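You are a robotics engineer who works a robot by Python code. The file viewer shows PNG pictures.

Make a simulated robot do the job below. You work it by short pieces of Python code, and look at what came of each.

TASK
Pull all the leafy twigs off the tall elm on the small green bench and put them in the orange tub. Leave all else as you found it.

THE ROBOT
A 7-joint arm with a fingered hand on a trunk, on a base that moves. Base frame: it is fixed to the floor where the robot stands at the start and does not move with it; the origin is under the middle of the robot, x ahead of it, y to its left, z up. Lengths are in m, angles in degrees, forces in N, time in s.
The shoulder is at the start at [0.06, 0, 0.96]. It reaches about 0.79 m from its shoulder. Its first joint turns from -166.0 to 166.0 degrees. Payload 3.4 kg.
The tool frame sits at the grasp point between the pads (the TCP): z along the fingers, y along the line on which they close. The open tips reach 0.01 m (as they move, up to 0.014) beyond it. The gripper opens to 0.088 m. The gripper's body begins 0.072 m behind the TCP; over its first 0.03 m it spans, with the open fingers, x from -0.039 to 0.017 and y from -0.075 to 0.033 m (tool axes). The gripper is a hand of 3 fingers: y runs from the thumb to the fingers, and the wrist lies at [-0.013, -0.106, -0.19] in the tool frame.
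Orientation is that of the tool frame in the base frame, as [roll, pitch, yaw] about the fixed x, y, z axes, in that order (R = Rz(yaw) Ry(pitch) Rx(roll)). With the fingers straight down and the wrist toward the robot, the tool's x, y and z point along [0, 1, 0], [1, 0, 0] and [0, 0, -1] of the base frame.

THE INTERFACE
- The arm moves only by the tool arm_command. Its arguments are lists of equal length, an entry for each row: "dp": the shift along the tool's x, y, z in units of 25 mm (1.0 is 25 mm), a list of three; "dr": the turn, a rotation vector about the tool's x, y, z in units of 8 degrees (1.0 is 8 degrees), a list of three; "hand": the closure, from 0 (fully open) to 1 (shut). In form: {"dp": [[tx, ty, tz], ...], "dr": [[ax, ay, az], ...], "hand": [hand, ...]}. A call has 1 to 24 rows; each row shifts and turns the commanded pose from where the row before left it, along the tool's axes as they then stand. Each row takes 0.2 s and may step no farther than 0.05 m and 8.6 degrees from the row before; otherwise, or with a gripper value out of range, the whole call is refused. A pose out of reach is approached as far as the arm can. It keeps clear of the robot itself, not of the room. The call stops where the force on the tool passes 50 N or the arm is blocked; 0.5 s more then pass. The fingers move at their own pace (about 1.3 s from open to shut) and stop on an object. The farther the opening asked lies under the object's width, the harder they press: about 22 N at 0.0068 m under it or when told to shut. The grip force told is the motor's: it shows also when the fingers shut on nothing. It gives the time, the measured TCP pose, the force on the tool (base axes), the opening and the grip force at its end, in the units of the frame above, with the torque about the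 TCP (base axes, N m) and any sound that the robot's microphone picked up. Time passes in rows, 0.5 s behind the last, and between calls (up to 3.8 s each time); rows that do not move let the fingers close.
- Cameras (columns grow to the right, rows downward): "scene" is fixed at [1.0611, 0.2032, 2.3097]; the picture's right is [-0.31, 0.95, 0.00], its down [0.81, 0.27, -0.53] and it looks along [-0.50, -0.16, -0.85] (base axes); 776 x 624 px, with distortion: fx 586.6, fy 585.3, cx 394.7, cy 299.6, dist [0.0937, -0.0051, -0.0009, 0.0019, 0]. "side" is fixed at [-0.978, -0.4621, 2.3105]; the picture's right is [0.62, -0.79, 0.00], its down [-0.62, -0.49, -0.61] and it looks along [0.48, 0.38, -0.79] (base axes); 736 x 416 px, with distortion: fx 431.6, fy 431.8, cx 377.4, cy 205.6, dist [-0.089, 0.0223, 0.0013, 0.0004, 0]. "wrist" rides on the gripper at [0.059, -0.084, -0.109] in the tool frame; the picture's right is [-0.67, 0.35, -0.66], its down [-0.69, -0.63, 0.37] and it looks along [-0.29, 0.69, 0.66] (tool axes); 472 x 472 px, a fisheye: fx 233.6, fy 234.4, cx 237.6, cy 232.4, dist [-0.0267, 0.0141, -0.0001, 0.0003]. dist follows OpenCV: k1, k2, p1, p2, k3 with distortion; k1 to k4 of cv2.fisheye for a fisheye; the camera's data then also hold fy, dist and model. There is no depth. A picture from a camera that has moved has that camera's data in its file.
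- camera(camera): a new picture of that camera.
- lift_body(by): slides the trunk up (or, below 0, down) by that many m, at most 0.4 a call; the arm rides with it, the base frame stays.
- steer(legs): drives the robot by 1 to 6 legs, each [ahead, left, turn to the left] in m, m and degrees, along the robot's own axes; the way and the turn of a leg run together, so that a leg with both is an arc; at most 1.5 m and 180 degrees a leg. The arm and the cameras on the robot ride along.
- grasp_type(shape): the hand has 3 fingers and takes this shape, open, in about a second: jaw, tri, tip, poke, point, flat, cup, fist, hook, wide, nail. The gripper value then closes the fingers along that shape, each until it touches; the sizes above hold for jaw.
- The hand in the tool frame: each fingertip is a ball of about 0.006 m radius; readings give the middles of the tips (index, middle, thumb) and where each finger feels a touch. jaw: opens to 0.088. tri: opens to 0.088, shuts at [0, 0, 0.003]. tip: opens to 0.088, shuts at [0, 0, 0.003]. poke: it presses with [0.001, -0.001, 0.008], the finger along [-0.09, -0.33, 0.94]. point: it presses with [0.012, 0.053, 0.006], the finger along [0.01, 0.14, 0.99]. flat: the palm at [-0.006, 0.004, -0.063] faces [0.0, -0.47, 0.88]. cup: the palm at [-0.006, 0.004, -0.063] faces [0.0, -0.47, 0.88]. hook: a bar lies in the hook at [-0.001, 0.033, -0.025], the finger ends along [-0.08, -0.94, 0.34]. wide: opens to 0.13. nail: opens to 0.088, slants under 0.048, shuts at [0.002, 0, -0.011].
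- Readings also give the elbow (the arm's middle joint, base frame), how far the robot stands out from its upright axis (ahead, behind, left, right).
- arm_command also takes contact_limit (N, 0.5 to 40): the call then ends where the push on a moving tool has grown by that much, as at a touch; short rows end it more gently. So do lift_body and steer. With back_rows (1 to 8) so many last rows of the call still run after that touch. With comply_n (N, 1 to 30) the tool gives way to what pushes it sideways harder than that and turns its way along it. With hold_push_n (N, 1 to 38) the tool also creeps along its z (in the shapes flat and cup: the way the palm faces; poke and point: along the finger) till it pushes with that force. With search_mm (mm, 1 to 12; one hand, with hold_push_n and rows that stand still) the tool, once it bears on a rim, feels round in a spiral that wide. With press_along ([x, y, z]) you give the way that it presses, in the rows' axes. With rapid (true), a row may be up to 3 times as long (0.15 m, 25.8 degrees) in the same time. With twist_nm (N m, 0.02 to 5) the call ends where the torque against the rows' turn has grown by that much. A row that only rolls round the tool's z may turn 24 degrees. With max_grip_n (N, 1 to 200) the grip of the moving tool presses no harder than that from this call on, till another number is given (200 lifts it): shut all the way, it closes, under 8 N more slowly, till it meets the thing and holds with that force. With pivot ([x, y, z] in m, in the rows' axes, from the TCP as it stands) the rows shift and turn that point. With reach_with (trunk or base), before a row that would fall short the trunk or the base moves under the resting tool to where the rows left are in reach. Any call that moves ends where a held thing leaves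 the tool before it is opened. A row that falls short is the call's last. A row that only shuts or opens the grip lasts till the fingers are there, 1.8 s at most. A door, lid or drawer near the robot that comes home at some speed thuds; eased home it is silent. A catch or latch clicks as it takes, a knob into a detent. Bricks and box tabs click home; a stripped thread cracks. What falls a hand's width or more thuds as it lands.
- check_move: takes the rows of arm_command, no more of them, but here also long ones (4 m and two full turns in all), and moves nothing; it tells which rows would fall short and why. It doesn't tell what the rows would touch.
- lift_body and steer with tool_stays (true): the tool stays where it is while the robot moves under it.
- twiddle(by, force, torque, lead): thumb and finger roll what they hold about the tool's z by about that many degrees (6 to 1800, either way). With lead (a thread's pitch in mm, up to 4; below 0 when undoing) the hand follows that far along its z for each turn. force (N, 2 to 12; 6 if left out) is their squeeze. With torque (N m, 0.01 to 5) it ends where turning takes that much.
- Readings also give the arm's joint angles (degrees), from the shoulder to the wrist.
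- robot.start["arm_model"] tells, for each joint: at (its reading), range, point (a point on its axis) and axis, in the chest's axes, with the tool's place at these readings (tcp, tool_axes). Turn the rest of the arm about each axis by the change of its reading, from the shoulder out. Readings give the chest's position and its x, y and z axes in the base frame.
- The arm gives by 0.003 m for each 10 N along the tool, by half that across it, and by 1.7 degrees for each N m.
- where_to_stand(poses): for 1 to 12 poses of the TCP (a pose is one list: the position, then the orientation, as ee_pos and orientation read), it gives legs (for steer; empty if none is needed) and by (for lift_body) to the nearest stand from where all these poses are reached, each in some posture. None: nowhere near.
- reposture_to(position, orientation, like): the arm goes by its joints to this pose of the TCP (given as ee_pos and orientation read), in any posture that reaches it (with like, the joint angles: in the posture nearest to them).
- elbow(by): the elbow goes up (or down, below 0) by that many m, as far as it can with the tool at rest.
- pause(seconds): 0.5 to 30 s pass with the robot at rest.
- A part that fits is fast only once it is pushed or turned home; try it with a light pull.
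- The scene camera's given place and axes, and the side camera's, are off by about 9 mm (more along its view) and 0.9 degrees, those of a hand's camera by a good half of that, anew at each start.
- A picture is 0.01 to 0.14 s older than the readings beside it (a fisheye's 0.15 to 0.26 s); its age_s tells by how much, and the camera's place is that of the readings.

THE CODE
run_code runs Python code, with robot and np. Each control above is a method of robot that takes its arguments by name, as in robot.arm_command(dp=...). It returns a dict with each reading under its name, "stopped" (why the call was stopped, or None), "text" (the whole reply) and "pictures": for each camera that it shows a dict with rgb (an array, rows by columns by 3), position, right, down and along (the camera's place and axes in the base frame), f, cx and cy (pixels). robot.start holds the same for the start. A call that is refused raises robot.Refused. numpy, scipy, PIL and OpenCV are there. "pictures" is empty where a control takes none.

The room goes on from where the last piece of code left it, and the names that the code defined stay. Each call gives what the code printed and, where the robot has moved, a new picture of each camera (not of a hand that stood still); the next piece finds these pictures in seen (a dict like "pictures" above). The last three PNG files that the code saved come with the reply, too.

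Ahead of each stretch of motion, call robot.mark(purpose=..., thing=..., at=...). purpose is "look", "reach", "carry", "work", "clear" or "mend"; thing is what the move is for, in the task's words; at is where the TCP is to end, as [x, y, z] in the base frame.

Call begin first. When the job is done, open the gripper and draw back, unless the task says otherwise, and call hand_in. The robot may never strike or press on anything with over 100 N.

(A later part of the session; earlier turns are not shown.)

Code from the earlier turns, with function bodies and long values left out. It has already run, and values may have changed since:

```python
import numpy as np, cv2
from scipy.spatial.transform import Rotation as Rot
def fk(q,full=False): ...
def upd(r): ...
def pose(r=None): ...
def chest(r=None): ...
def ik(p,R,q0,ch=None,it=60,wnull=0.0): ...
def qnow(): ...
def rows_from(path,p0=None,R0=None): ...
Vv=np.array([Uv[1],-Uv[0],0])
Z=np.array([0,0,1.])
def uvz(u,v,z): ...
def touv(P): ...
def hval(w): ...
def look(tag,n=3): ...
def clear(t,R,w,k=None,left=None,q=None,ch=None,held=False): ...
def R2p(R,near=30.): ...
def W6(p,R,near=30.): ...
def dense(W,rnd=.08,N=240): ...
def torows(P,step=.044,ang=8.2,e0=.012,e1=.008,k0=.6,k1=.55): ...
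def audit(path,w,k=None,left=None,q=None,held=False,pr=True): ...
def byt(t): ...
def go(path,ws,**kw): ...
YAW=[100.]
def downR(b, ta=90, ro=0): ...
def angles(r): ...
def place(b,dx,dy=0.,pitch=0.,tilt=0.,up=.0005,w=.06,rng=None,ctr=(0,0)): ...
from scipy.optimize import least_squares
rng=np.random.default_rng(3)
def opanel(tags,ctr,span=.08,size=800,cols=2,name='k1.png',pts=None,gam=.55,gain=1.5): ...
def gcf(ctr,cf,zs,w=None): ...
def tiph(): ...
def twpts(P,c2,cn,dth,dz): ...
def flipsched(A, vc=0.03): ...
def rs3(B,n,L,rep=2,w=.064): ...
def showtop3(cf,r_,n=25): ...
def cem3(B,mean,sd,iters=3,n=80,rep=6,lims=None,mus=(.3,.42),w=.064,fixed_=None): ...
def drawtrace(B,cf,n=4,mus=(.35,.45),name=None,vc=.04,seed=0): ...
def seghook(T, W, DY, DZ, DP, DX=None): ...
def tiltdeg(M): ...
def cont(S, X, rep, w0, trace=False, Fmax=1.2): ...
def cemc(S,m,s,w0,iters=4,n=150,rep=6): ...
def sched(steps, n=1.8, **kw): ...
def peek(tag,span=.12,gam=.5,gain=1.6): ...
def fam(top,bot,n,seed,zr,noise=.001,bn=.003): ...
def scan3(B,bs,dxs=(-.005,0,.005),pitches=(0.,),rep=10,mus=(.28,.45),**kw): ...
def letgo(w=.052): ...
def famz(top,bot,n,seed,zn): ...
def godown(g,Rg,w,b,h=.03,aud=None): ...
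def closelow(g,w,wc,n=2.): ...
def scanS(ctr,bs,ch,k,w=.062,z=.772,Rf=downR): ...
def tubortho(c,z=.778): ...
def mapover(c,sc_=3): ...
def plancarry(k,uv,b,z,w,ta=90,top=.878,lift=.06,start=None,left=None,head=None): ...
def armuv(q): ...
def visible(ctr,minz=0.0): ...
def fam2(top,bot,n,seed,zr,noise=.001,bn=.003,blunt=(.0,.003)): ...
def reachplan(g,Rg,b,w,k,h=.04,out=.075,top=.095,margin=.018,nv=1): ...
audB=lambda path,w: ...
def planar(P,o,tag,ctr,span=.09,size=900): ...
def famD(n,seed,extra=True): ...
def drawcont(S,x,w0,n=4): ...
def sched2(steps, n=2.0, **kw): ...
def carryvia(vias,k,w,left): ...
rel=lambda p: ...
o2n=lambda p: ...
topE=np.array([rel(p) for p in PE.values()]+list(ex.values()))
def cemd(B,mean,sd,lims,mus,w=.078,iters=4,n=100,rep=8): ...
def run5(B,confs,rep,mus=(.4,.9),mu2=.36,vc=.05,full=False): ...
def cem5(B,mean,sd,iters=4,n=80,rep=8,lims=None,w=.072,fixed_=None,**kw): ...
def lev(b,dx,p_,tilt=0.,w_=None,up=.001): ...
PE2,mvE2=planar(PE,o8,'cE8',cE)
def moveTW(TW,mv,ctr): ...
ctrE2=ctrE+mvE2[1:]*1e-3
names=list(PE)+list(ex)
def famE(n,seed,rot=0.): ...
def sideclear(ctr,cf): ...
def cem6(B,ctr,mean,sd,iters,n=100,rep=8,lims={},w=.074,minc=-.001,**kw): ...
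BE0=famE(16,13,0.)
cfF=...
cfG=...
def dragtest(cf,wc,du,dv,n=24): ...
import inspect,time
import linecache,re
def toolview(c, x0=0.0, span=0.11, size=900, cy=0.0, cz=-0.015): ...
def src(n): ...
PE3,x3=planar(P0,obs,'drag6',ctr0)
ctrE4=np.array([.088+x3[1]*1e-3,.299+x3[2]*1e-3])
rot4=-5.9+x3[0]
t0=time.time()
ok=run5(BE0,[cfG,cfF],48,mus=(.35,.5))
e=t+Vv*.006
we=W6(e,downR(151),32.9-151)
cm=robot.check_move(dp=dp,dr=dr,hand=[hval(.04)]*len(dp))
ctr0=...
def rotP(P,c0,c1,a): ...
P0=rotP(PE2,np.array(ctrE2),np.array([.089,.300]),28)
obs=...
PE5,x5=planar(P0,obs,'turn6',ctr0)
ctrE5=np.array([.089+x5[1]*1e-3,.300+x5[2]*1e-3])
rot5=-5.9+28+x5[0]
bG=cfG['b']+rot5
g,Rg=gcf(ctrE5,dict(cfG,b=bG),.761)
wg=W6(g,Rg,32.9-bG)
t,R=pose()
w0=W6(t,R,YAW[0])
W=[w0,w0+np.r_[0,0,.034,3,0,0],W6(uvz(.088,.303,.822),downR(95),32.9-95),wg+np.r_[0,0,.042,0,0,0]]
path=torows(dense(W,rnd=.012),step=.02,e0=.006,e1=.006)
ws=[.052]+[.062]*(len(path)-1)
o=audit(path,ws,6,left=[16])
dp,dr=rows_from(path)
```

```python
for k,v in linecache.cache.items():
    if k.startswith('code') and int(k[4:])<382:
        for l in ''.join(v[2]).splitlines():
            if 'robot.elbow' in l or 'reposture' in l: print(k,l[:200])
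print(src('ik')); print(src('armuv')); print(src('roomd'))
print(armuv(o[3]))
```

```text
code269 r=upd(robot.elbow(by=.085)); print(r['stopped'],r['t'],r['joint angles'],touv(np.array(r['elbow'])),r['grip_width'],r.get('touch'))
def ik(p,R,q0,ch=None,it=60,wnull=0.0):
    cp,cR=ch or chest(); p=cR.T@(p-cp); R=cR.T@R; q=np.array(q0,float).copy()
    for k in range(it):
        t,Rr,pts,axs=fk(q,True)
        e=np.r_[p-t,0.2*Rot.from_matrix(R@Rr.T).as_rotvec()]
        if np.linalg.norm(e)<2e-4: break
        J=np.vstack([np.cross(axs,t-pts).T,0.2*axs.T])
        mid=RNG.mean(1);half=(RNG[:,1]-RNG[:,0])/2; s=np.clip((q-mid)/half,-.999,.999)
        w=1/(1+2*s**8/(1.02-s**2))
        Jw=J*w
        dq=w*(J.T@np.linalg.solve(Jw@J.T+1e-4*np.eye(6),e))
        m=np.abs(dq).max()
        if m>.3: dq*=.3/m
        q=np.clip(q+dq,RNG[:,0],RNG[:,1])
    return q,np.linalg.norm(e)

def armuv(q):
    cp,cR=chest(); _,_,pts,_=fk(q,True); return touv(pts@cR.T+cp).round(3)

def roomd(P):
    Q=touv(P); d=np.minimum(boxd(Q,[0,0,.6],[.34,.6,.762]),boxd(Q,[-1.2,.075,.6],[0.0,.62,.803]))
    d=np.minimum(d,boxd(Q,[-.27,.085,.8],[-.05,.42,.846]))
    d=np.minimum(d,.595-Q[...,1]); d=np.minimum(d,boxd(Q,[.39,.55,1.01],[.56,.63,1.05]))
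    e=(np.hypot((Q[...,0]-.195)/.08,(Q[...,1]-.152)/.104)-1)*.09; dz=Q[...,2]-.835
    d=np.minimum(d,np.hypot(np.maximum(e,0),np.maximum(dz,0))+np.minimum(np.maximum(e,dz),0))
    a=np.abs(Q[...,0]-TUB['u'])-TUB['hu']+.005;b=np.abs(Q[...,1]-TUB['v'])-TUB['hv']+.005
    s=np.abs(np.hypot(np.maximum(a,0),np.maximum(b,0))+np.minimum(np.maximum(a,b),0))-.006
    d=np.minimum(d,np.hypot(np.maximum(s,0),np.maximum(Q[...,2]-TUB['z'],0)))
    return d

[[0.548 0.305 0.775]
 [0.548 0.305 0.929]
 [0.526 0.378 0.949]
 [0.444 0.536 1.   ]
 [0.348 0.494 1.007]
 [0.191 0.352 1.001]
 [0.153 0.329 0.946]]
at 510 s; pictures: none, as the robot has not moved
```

```python
def elbq(p,R,q,by):
    z0=armuv(q)[3,2]; cp,cR=chest(); q=q.copy()
    for i in range(200):
        t_,Rr,pts,axs=fk(q,True); J=np.vstack([np.cross(axs,t_-pts).T,axs.T]); n_=np.linalg.svd(J)[2][-1]
        ez=lambda q:(fk(q,True)[2][3]@cR.T+cp)[2]
        s=np.sign((ez(q+n_*.01)-ez(q-n_*.01))*by); q2,e=ik(p,R,q+n_*.02*s)
        if (ez(q2)-ez(q))*np.sign(by)<1e-5 or e>1e-3: break
        q=q2
        if abs(ez(q)-z0)>=abs(by): break
    return q
o1=audit(path[:9],ws[:9],6,left=[16]); print(armuv(o1[3])[3])
for by in (.06,.09,.12):
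    q1=elbq(*path[8],o1[3],by); print(by,np.degrees(q1).round(),armuv(q1)[3])
    o2=audit(path[9:]+[(g,Rg)],.062,6,left=[16],q=q1); print(o2[0].T.round(3)[[0,2]],armuv(o2[3])[3])
```

```text
rows 9 clear wood/leaf/room [0.061 0.057 0.011] at [5 5 0] ikerr 0.0002 jump 11 margin 1 [ -58.   87. -102.   83.   56.   88.   65.]
[0.38  0.507 0.948]
0.06 [-59.  71. -87.  83.  38.  78.  74.] [0.39  0.499 1.01 ]
rows 9 clear wood/leaf/room [ 0.041  0.07  -0.009] at [8 0 1] ikerr 0.0000 jump 9 margin 30 [-66.  43. -69. 117.  46.  18.   5.]
[[ 0.066  0.067  0.066  0.062  0.057  0.051  0.046  0.041  0.041]
 [-0.009 -0.009 -0.009 -0.006  0.002  0.014  0.031  0.044  0.002]] [0.441 0.463 1.11 ]
0.09 [-58.  63. -78.  83.  27.  74.  80.] [0.393 0.487 1.039]
rows 9 clear wood/leaf/room [0.041 0.07  0.002] at [8 0 8] ikerr 0.0000 jump 8 margin 30 [-61.  37. -63. 117.  25.  14.  22.]
[[0.066 0.067 0.066 0.062 0.057 0.051 0.046 0.041 0.041]
 [0.006 0.01  0.017 0.028 0.041 0.044 0.044 0.044 0.002]] [0.44  0.44  1.127]
0.12 [-55.  54. -68.  83.  15.  71.  88.] [0.394 0.466 1.069]
rows 9 clear wood/leaf/room [0.041 0.07  0.002] at [8 0 8] ikerr 0.0000 jump 7 margin 30 [-57.  33. -56. 117.   4.  13.  40.]
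[[0.066 0.067 0.066 0.062 0.057 0.051 0.046 0.041 0.041]
 [0.035 0.038 0.039 0.041 0.043 0.044 0.044 0.044 0.002]] [0.438 0.421 1.138]
at 510 s; pictures: none, as the robot has not moved
```

```python
o1=audit(path[:7],ws[:7],6,left=[16]); print(armuv(o1[3])[3])
q1=elbq(*path[6],o1[3],.11); print(np.degrees(q1).round(),armuv(q1)[3])
o2=audit(path[7:]+[(g,Rg)],.062,6,left=[16],q=q1); print(o2[0].T.round(3)[[0,2]],armuv(o2[3])[3])
if o2[0][:-1,2].min()>.02:
    robot.mark(purpose='mend',thing='fallen leafy twig',at=g.tolist())
    t,R=pose()
    r=go([(t,R)]+path[:7],[.056,.06]+[.062]*6,max_grip_n=20); YAW[0]=R2p(path[6][1],-70)[0]; print(touv(np.array(r['elbow'])))
    c=look('mid6',2)
    r=upd(robot.elbow(by=.11)); print(r['stopped'],r['t'],r['joint angles'],touv(np.array(r['elbow'])))
    o2=audit(path[7:]+[(g,Rg)],.062,6,left=[16]); print(o2[0].T.round(3)[[0,2]],armuv(o2[3])[3])
    opanel(['mid6'],uvz(*ctrE5,.77),.09,900,1,name='k1.png',pts=PE5)
```

```text
rows 7 clear wood/leaf/room [0.061 0.057 0.011] at [5 5 0] ikerr 0.0002 jump 11 margin 1 [ -52.   85. -100.   75.   54.   97.   81.]
[0.361 0.488 0.955]
[-46.  54. -60.  75.  13.  82. 103.] [0.372 0.444 1.066]
rows 11 clear wood/leaf/room [0.041 0.062 0.002] at [10  0 10] ikerr 0.0000 jump 7 margin 30 [-54.  31. -53. 117.  -6.  13.  50.]
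[[0.063 0.064 0.066 0.067 0.066 0.062 0.057 0.051 0.046 0.041 0.041]
 [0.037 0.038 0.037 0.038 0.039 0.041 0.043 0.044 0.044 0.044 0.002]] [0.437 0.411 1.142]
go: t 512.9 None err mm [-1.9  1.9 -2.4] deg 0.4 w 0.0624 grip 0.1 q [-51.  66. -76.  75.  29.  85.  93.] [] {}
[0.3715 0.4721 1.0266]
None 514.3 [-29.6, 42.9, -29.3, 75.0, -10.9, 80.9, 117.5] [0.3673 0.3877 1.1011]
rows 11 clear wood/leaf/room [0.041 0.062 0.002] at [10  0 10] ikerr 0.0001 jump 9 margin 30 [-34.  23. -30. 117. -47.  18.  84.]
[[0.063 0.064 0.066 0.067 0.066 0.062 0.057 0.051 0.046 0.041 0.041]
 [0.037 0.038 0.037 0.038 0.039 0.041 0.043 0.044 0.044 0.044 0.002]] [0.431 0.365 1.159]
at 514 s; pictures: scene, wrist, side, k1.png
```

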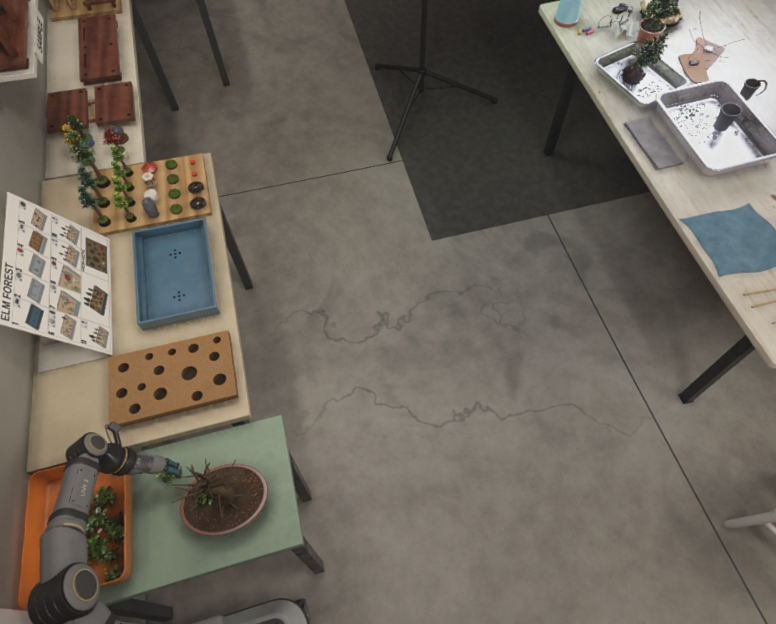

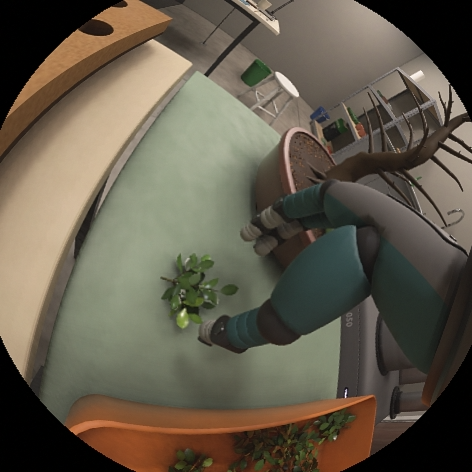

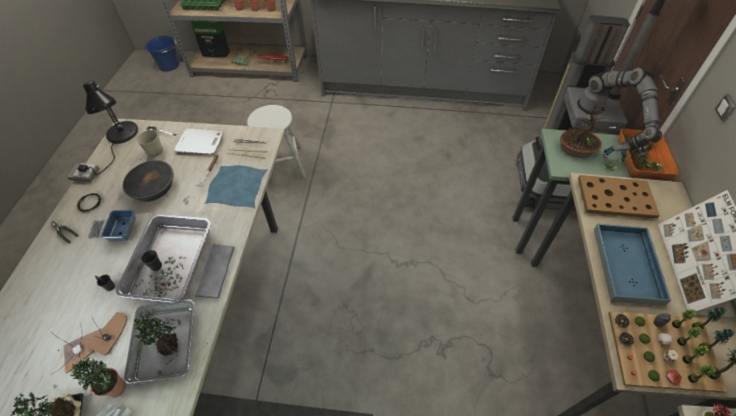

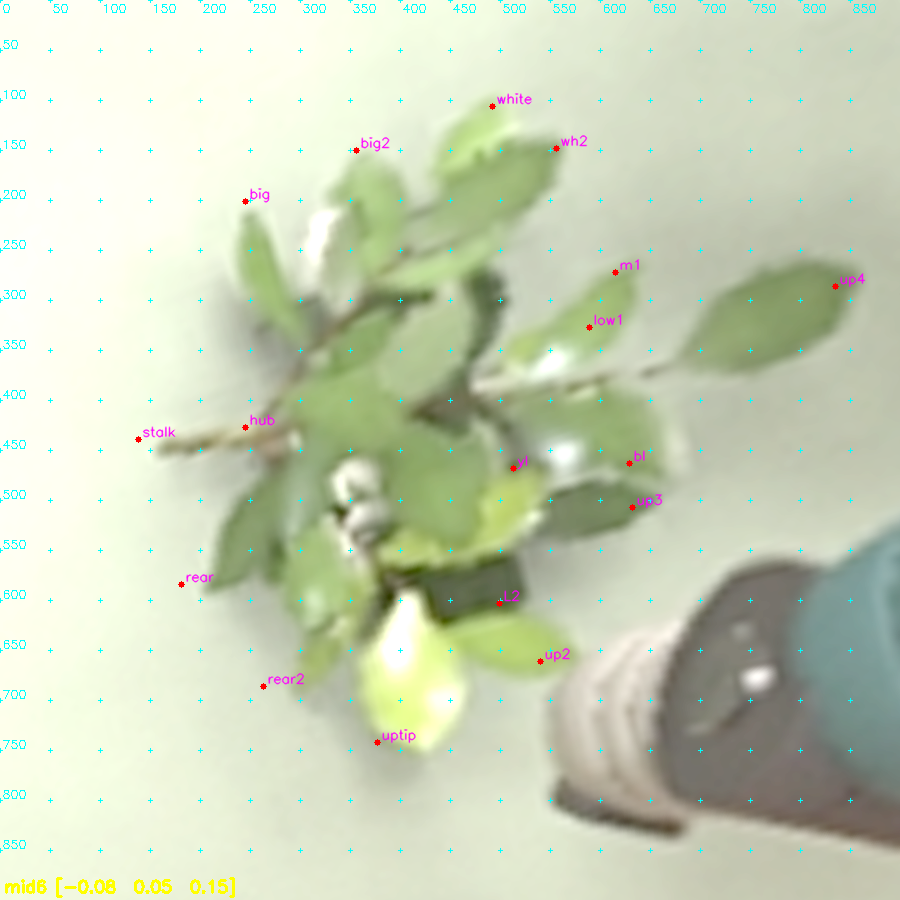

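```python
obs=dict(stalk=(158,450),hub=(268,435),big=(245,210),big2=(362,158),white=(497,100),wh2=(565,143),m1=(635,265),up4=(865,278),up3=(660,502),up2=(580,655),uptip=(420,752),rear2=(297,692),rear=(203,590))
PE6,x6=planar(PE5,obs,'mid6',uvz(*ctrE5,.77)); ctrE6=ctrE5+x6[1:]*1e-3; rot6=rot5+x6[0]; print(ctrE6,rot6)
bG=cfG['b']+rot6; g,Rg=gcf(ctrE6,dict(cfG,b=bG),.761); wg=W6(g,Rg,32.9-bG); t,R=pose()
path=torows(dense([W6(t,R,YAW[0]),wg+np.r_[0,0,.040,0,0,0]]),step=.02,e0=.006,e1=.006)
o=audit(path,.062,6,left=[16]); dp,dr=rows_from(path); cm=robot.check_move(dp=dp,dr=dr,hand=[hval(.062)]*len(dp)); print(cm['text'][:40])
if 'every row' in cm['text'] and o[0].min()>.02:
    robot.mark(purpose='mend',thing='fallen leafy twig',at=g.tolist())
    r=go(path+[path[-1]],.062,max_grip_n=20); YAW[0]=wg[3]; print(touv(np.array(r['elbow'])))
    c=look('ab6k',3); opanel(['ab6k'],uvz(*ctrE6,.77),.09,900,1,name='k1.png',pts=PE6)
```

```text
turn,du,dv [-3.   2.3 -0.2] {'stalk': [0, 2], 'hub': [-2, 1], 'big': [10, 0], 'big2': [1, -4], 'white': [0, 3], 'wh2': [1, 1], 'm1': [-1, 2], 'up4': [-6, -5], 'up3': [-1, -4], 'up2': [-2, 3], 'uptip': [-3, -6], 'rear2': [1, 1], 'rear': [6, 5]}
[0.0919 0.3026] 17.526673595282237
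rows 11 clear wood/leaf/room [0.037 0.059 0.033] at [10  0  0] ikerr 0.0001 jump 7 margin 30 [-31.  15. -26. 117. -43.  22.  72.]
every row is in reach
fingertips at the 
go: t 517.2 None err mm [ 0.7  0.3 -0.4] deg 0.3 w 0.0624 grip 0.1 q [-32.  16. -27. 117. -42.  22.  72.] [] {}
[0.4569 0.3446 1.1719]
at 517 s; pictures: scene, wrist, side, k1.png
```

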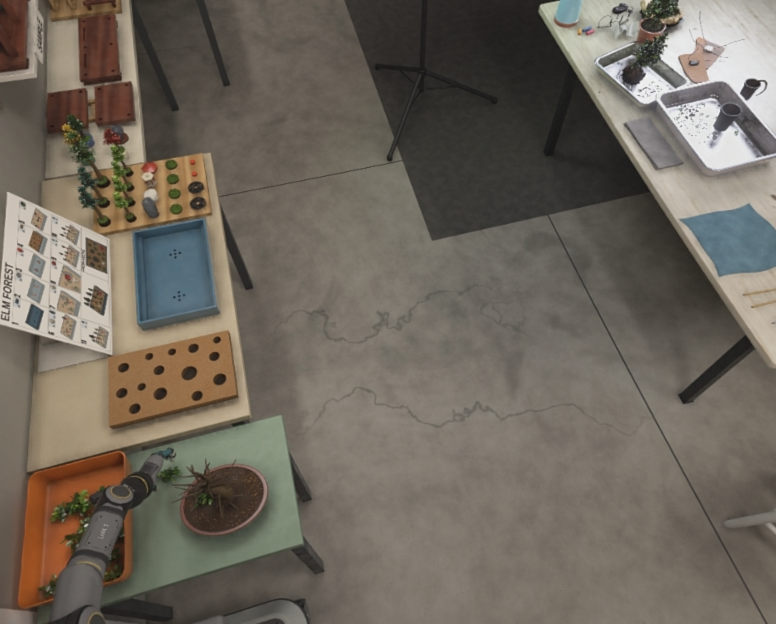

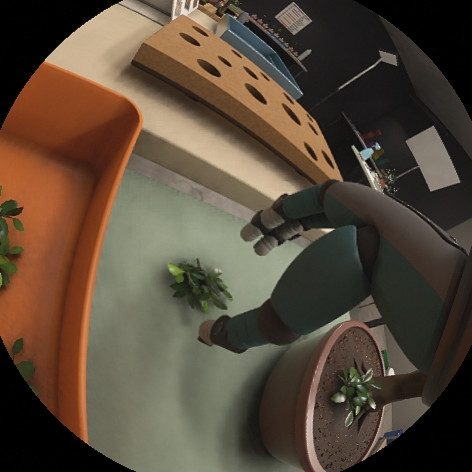

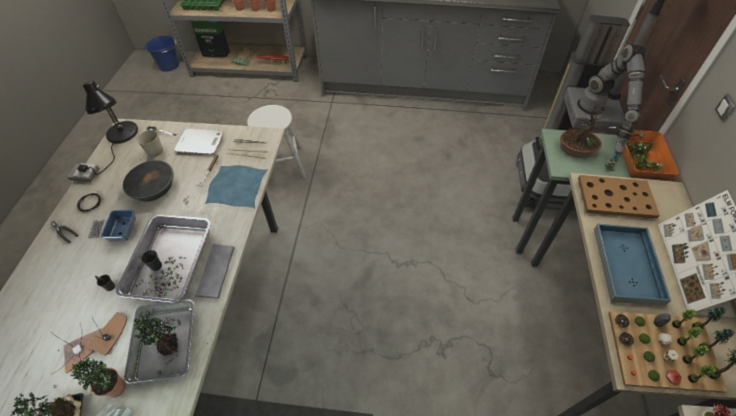

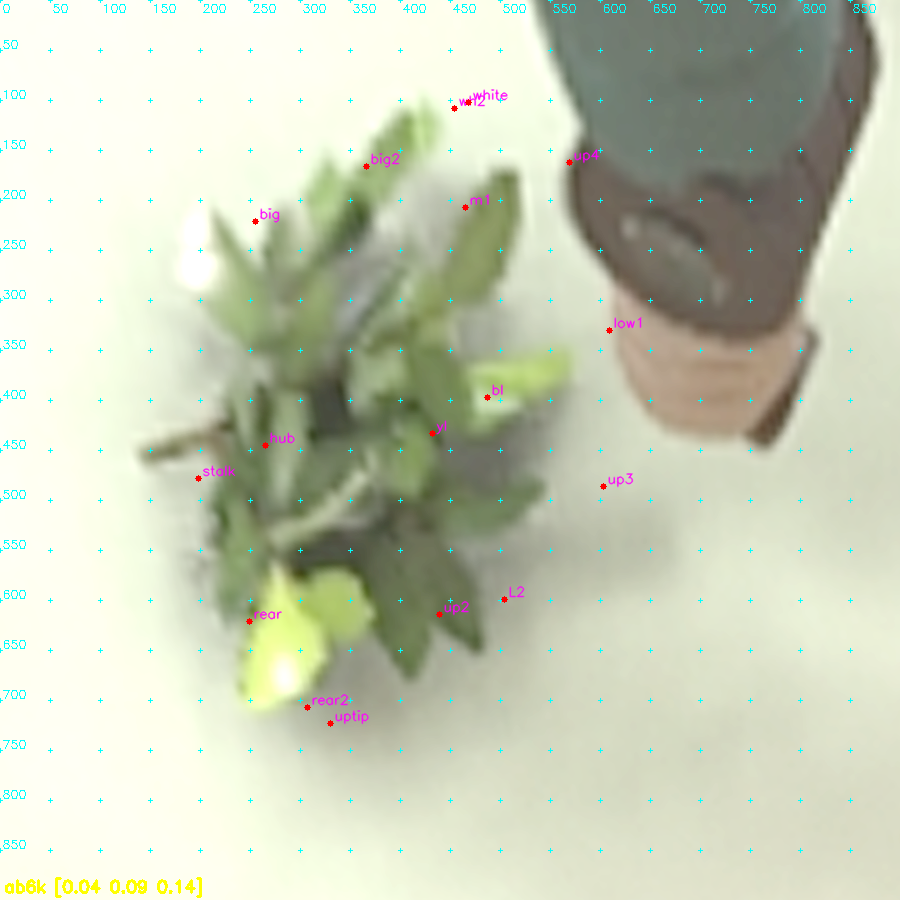

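```python
cE=uvz(.0894,.3023,.77)
opanel(['mid6','ab6k'],cE,.08,960,2,name='k1.png',gam=.5,gain=1.3)
a=np.radians(18.); M=np.array([[np.cos(a),-np.sin(a)],[np.sin(a),np.cos(a)]])
EX={i:uvz(*(M@p[:2]+[.0894,.3023]),.761+p[2]) for i,p in enumerate(topE)}
opanel(['mid6','ab6k'],cE,.08,960,2,name='k2.png',gam=.5,gain=1.3,pts=EX); print(names)
```

```text
['L2', 'big', 'big2', 'bl', 'hub', 'low1', 'm1', 'rear', 'rear2', 'stalk', 'up2', 'up3', 'up4', 'uptip', 'wh2', 'white', 'yl', 'L1', 'L2', 'L3', 'low1', 'lowmid', 'low1b']
at 517 s; pictures: k1.png, k2.png
```

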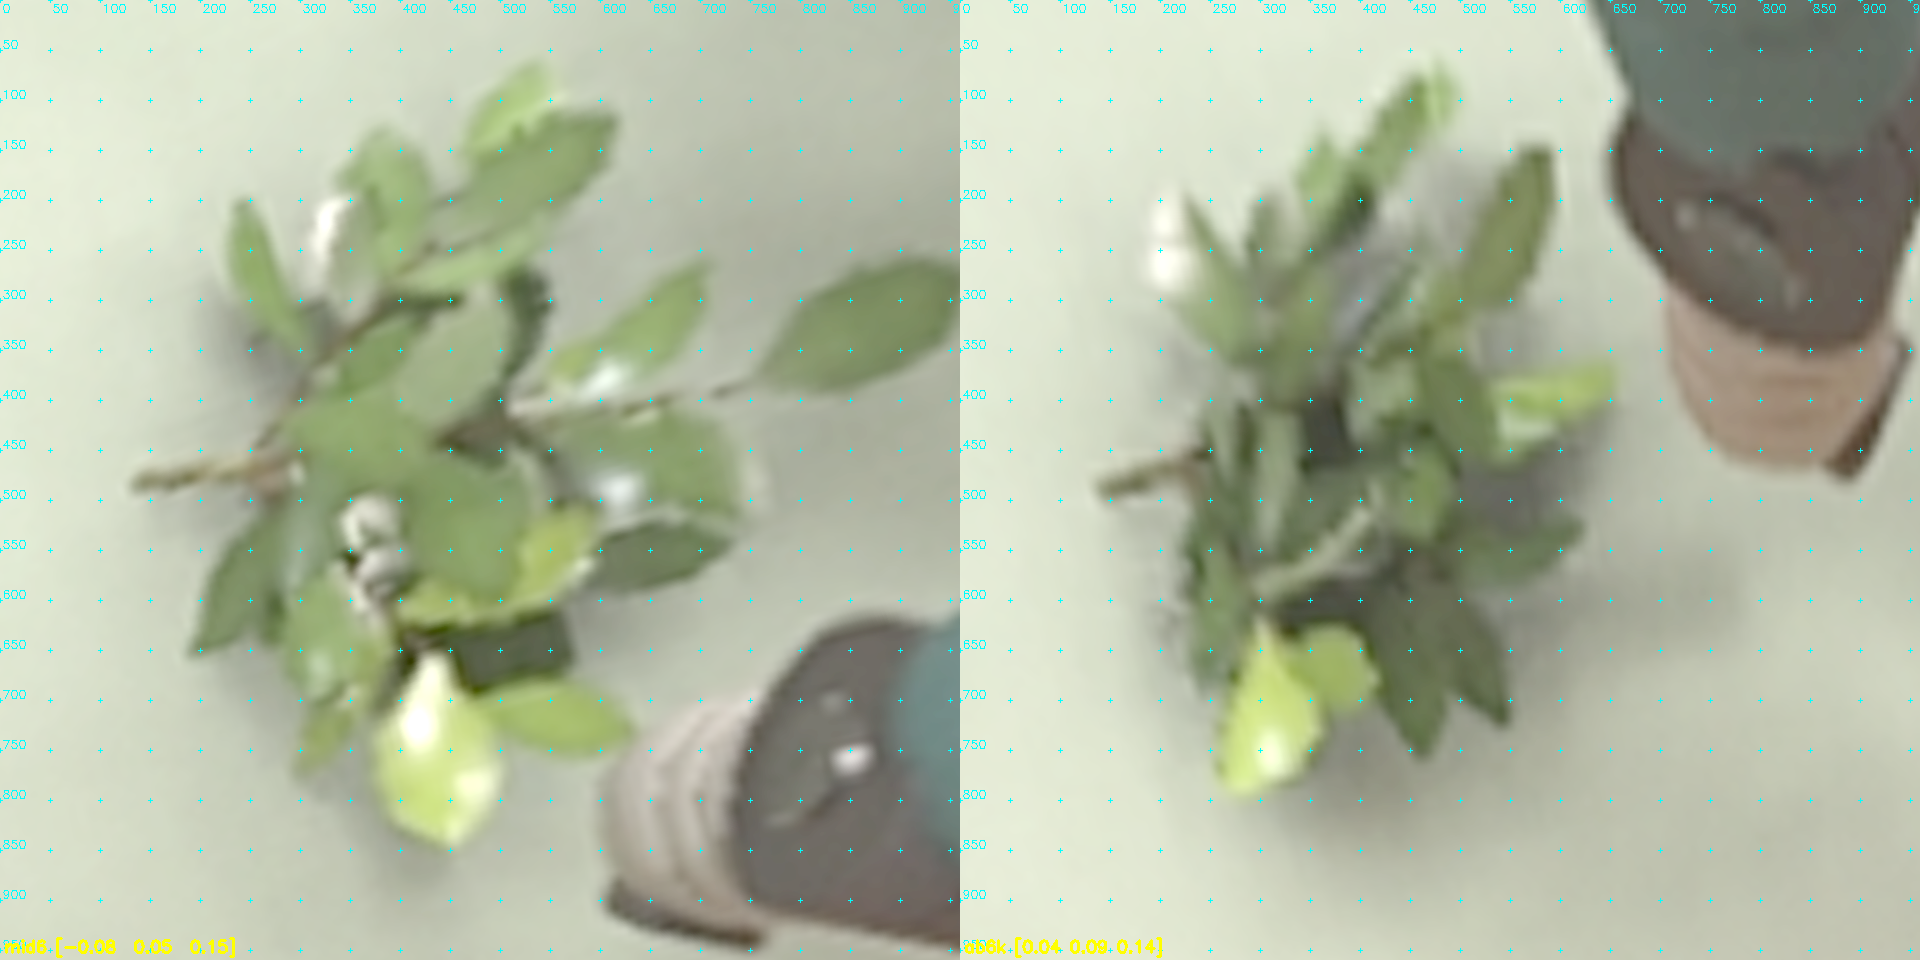

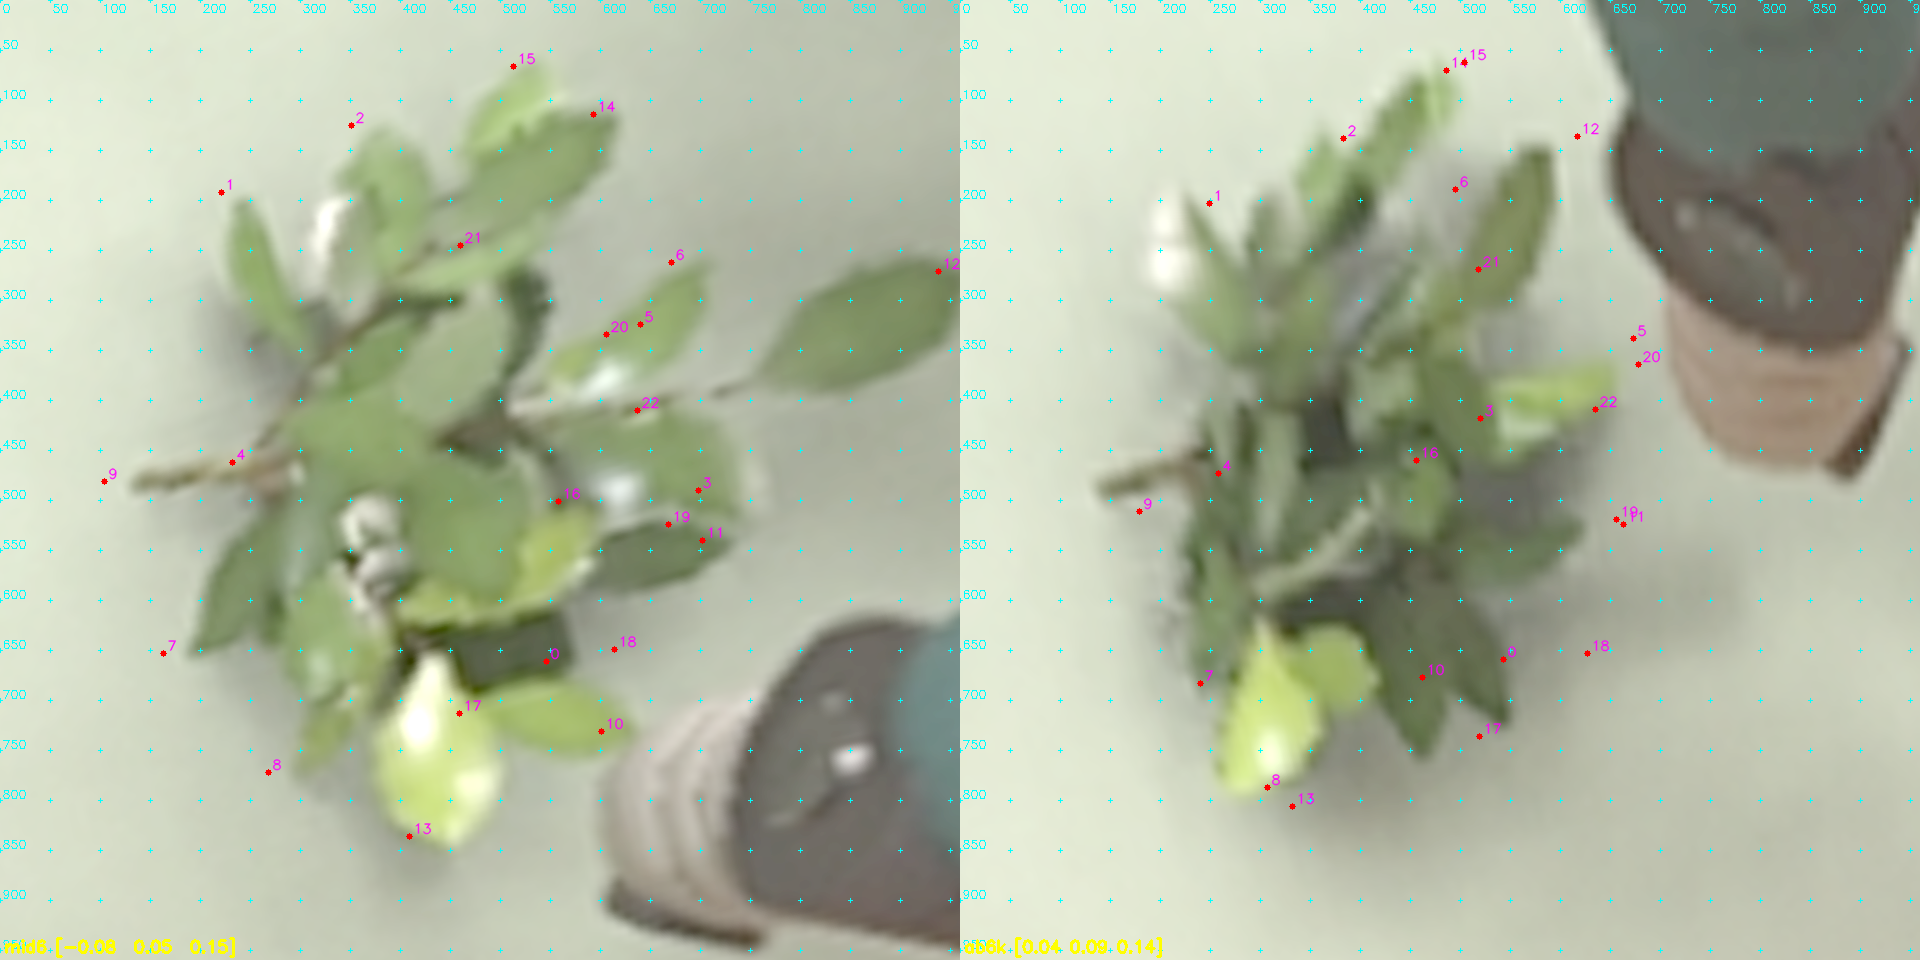

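```python
topE_old=topE.copy(); topE=topE.copy(); topE[18]=[.0126,.0162,.004]; topE[17]=[.0063,.0199,.003]; topE[0]=[.011,.012,.006]; topE[5]=[.0097,-.0185,.002]
BE7=famE(12,7,0.); BM=BE7+BE0[:6]
t0=time.time(); print(run5(BE7,[cfG],48,mus=(.35,.5)).mean(1))
cfs=[dict(cfG,b=b_,dx=dx) for b_ in (-10,-3,4,11,18) for dx in (-.006,-.003,0,.003,.006)]
print(run5(BM,cfs,18,mus=(.35,.5),mu2=.3).mean(1).reshape(5,5).round(2),time.time()-t0)
```

```text
[0.7917]
[[0.11 0.28 0.39 0.28 0.17]
 [0.17 0.17 0.28 0.44 0.22]
 [0.11 0.22 0.5  0.61 0.33]
 [0.22 0.39 0.33 0.5  0.44]
 [0.22 0.33 0.28 0.61 0.39]] 9.440014123916626
at 517 s; pictures: none, as the robot has not moved
```

```python
t0=time.time()
cfH=cem5(BM,dict(b=6,dx=.001,pitch=-2,tilt=0,w1=.030,w2=.016,dz=.015,sy=0.),dict(b=6,dx=.003,pitch=4,tilt=5,w1=.003,w2=.003,dz=.004,sy=.005),iters=4,n=70,rep=12,w=.062,fixed_=dict(up=.001),mus=(.35,.5),mu2=.3)
print(cfH,run5(BM,[cfH,cfG],72,mus=(.35,.5),mu2=.3).mean(1),time.time()-t0)
drawtrace(BE7,cfH,4,name='k1.png')
```

```text
0 mean 0.28 elite 0.49 {'b': (7.6, 6.1), 'dx': (0.7, 2.8), 'pitch': (-3.9, 3.0), 'tilt': (0.4, 5.7), 'w1': (28.9, 3.0), 'w2': (15.8, 3.0), 'dz': (16.3, 4.1), 'sy': (1.0, 4.7)}
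1 mean 0.29 elite 0.53 {'b': (8.8, 6.2), 'dx': (0.9, 2.5), 'pitch': (-2.7, 2.4), 'tilt': (1.8, 5.0), 'w1': (29.5, 3.0), 'w2': (16.6, 3.1), 'dz': (17.6, 3.5), 'sy': (1.1, 4.9)}
2 mean 0.36 elite 0.54 {'b': (8.5, 6.4), 'dx': (1.3, 1.8), 'pitch': (-3.0, 1.8), 'tilt': (4.9, 5.1), 'w1': (28.7, 2.6), 'w2': (17.6, 2.6), 'dz': (19.2, 3.0), 'sy': (0.4, 4.7)}
3 mean 0.40 elite 0.60 {'b': (10.8, 7.3), 'dx': (1.2, 1.6), 'pitch': (-2.4, 1.3), 'tilt': (2.3, 5.0), 'w1': (28.7, 2.3), 'w2': (18.5, 2.6), 'dz': (20.3, 3.0), 'sy': (1.6, 4.7)}
{'dy': 0.0, 'tilt': 2.2916326896541497, 'pitch': -2.3693946162859416, 'up': 0.001, 'w': 0.062, 'w1': 0.02866405196598982, 'w2': 0.01851275971903941, 'dz': 0.020325327372165726, 'b': 10.793553491002319, 'dx': 0.0012260834008606734, 'sy': 0.0015894903234743073} [0.4444 0.4306] 71.24930834770203
at 517 s; pictures: k1.png
```

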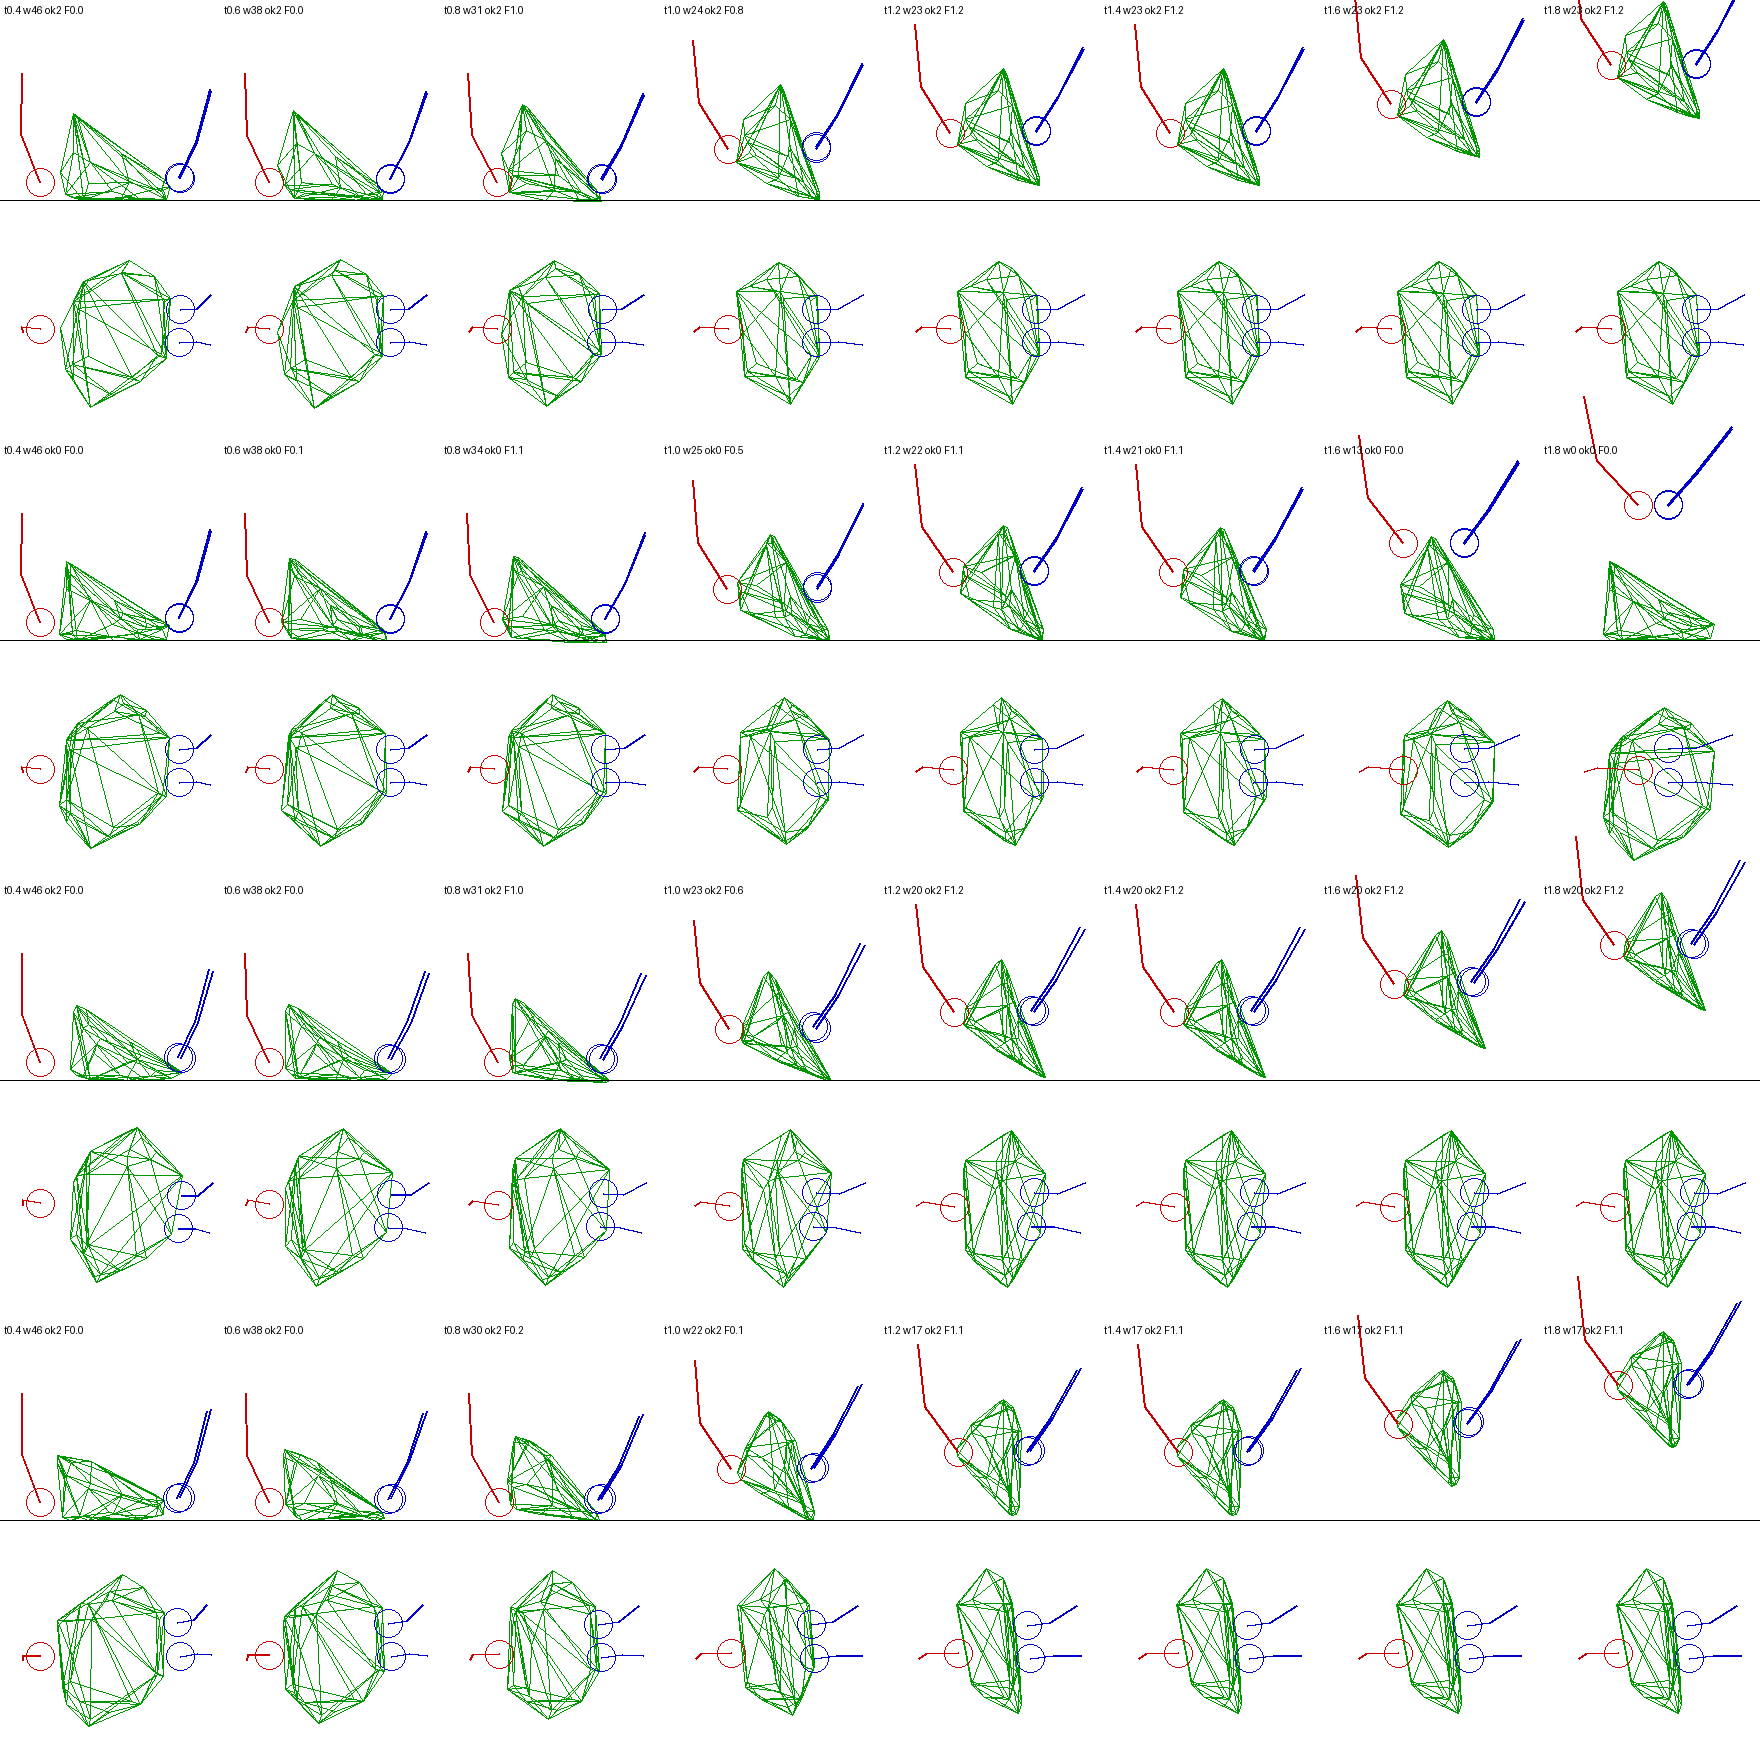

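```python
cf=dict(cfG,b=18+9.5,dx=.0022,pitch=-2.,tilt=1.,up=.0009,w=.062); ctrE7=np.array([.0890,.3022])
g,Rg=gcf(ctrE7,cf,.761); print(touv(g))
r=godown(g,Rg,.062,cf['b'],h=.024,aud=lambda path,w:audit(path,w,6,left=[16]))
if r and not r['stopped']:
    r=closelow(g,.062,.031,2.)
    c=look('low6k',3); opanel(['low6k'],cE,.09,900,1,name='k1.png',pts=EX)
```

```text
[0.088  0.3042 0.7726]
rows 4 clear wood/leaf/room [0.033 0.074 0.003] at [1 3 3] ikerr 0.0001 jump 3 margin 29 [-33.  22. -30. 118. -46.  14.  78.]
go: t 519.2 None err mm [-1.2 -0.5 -0.9] deg 0.3 w 0.0624 grip 0.0 q [-33.  23. -30. 117. -45.  13.  78.] [] {}
tips [772.5 771.2 768.7] None
w 0.0286 grip 1.0 F [-0.07, -0.02, 0.0] z 0.7739
   index {'p': [4.9, 17.1, 6.1], 'lat': -3, 'down': 36}
   middle {'p': [-8.6, 20.3, 9.4], 'lat': 8, 'down': 63}
   thumb {'p': [0.1, -16.8, 2.7], 'lat': -6, 'down': 0}
[[0.0051, 0.0202, 0.0038], [-0.009, 0.0231, 0.0039], [0.0007, -0.0218, 0.0027]] 522.1 None tips [771.  770.7 770.4]
at 522 s; pictures: scene, wrist, side, k1.png
```

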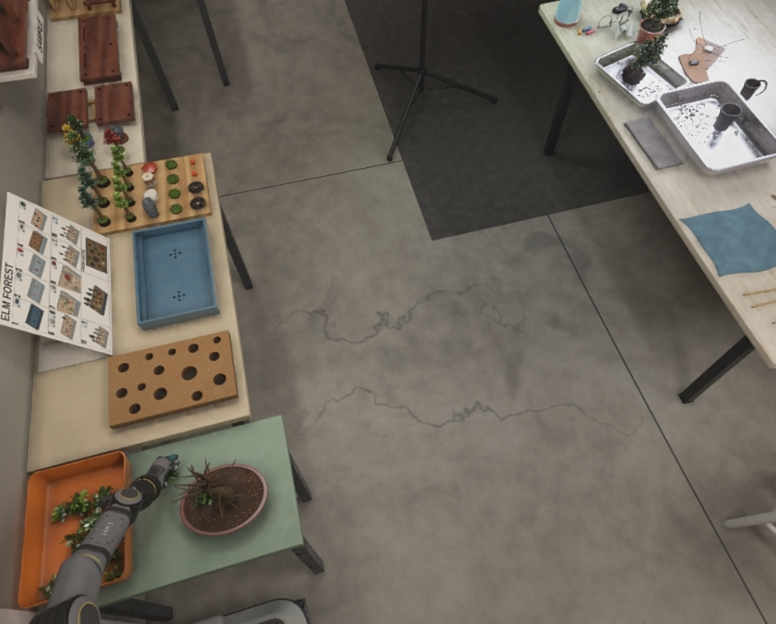

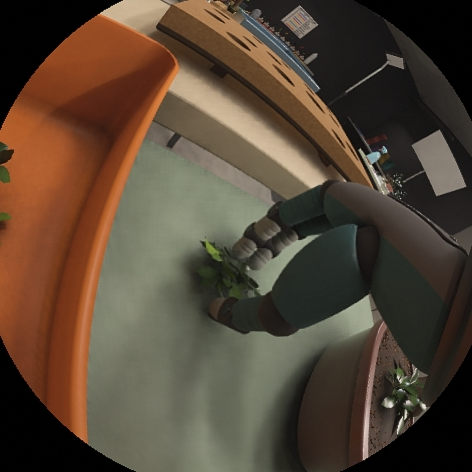

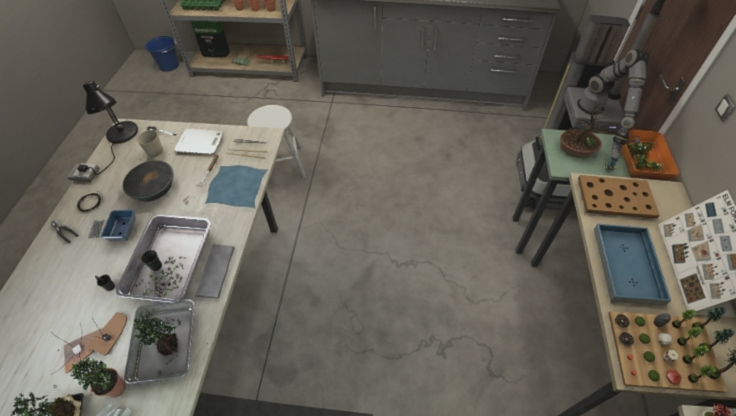

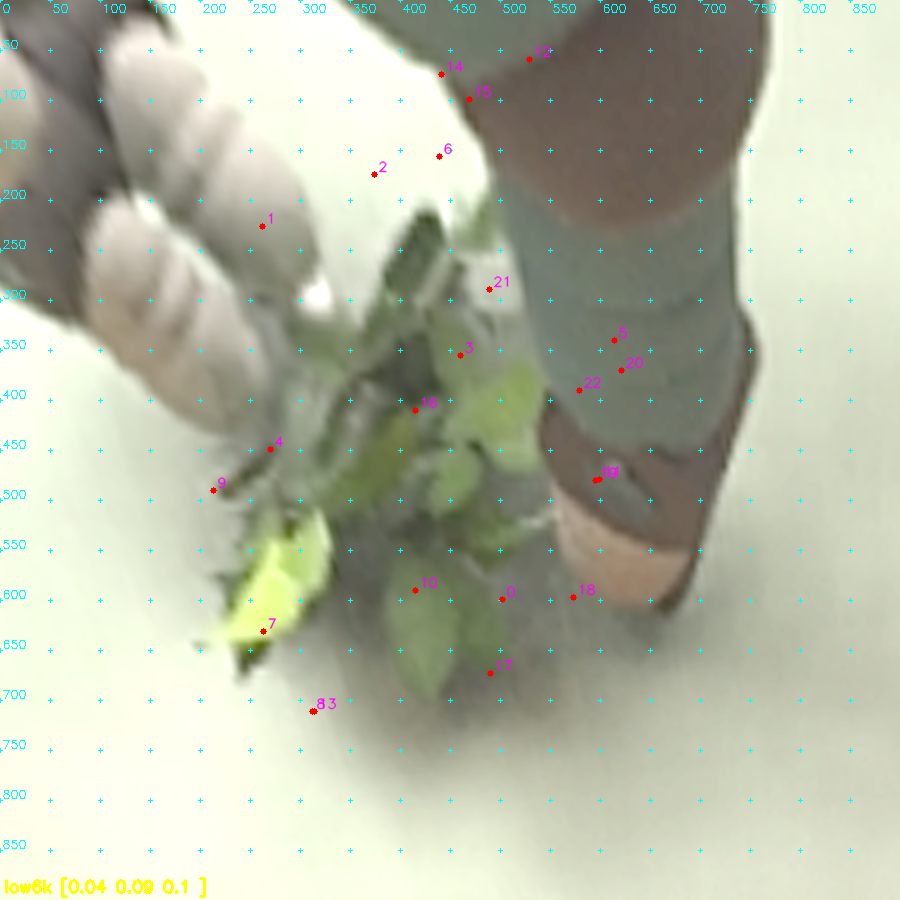

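```python
def pose6(P,o,tag,ctr,span=.09,size=900,off=(0,0),ground=None):
    c=touv(np.array(byt(tag)['position']))-touv(ctr); X={k:touv(p)-touv(ctr) for k,p in P.items()}
    mv=lambda x,p:Rot.from_rotvec(x[:3],degrees=True).apply(p)+x[3:]*1e-3
    pr=lambda p:(c[:2]+(p[:2]-c[:2])*c[2]/(c[2]-p[2]))/(span/size)+size/2+off
    A=np.array(list(X.values()))
    s=least_squares(lambda x:np.r_[np.concatenate([(pr(mv(x,X[k]))-uv)/10 for k,uv in o.items()]),(mv(x,A)[:,2].min()+ctr[2]-ground-.001)/.001],np.zeros(6),loss='soft_l1')
    print(s.x.round(1),dict(zip(o,(s.fun[:-1].reshape(-1,2)*10).round().astype(int).tolist()))); return {k:uvz(*(mv(s.x,p)+touv(ctr))) for k,p in X.items()},s.x
EX={i:uvz(*(M@p[:2]+[.0894,.3023]),.761+p[2]) for i,p in enumerate(topE)}
PX,xx=pose6(EX,{9:(222,495),13:(205,645),17:(430,700),18:(492,660),1:(315,285),14:(430,210),15:(500,195),7:(240,680)},'low6k',cE,off=(-30,0),ground=.761)
opanel(['low6k'],cE,.09,900,1,name='k1.png',pts=PX)
t,R=pose(); print((touv(t)*1000).round(1),32.9-R2p(R,0)[0],R2p(R,0))
BB=BE7+famE(12,8,0.)+BE0[:6]; n=900; bi=np.arange(n)%len(BB); G=[];Rr=[]
for i in range(n):
    g_,R_=place(9.5+rng.normal()*2,.0022+rng.normal()*.001,rng.normal()*.002,-2.,1.,.0024+rng.normal()*.0006,.062,rng); G.append(g_);Rr.append(R_)
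mu=rng.uniform(.33,.52,n); z=np.zeros((n,3)); Wm=np.tile([.056,.0286,.0286],(n,1))
H_=simulate4(BB,bi,np.array(G),np.array(Rr),Wm[:,0],mu,hook=seghook(np.array([0,.9,1.2]),Wm,z,z,z),tc=1.2,tl=.001,v=.04,trace=True,mub=.8)
nl=np.einsum('nij,njk->nik',H_['nw'],H_['R']); dn=-np.degrees(np.arctan2(nl[...,2],np.abs(nl[...,1]))); tl=np.degrees(np.arccos(H_['M'][:,2,2])); wv=H_['s'].sum(1)*.044
m=(H_['fn'][:,4]>.005)&(H_['fn'][:,[0,2]].sum(1)>.005)&(np.abs(wv-.0286)<.002); print(m.sum(),'tilt',np.percentile(tl[m],[10,50,90]).round(),'thumb',np.percentile(dn[m,4],[10,50,90]).round(),'idx',np.percentile(dn[m,0],[10,50,90]).round(),'w',np.percentile(wv,[10,50,90]).round(4))
```

```text
[13.9 -6.7  3.7  2.4  3.7  3.4] {9: [-2, 38], 13: [9, 8], 17: [-8, -12], 18: [-3, 4], 1: [-9, 29], 14: [28, -80], 15: [5, -1], 7: [-5, -33]}
[ 87.4 303.6 773.9] 27.62530559527351 [ 5.2747 -4.8889 38.8093]
649 tilt [10. 22. 28.] thumb [-28. -28.  -7.] idx [25. 35. 45.] w [0.0286 0.029  0.0322]
at 522 s; pictures: k1.png
```

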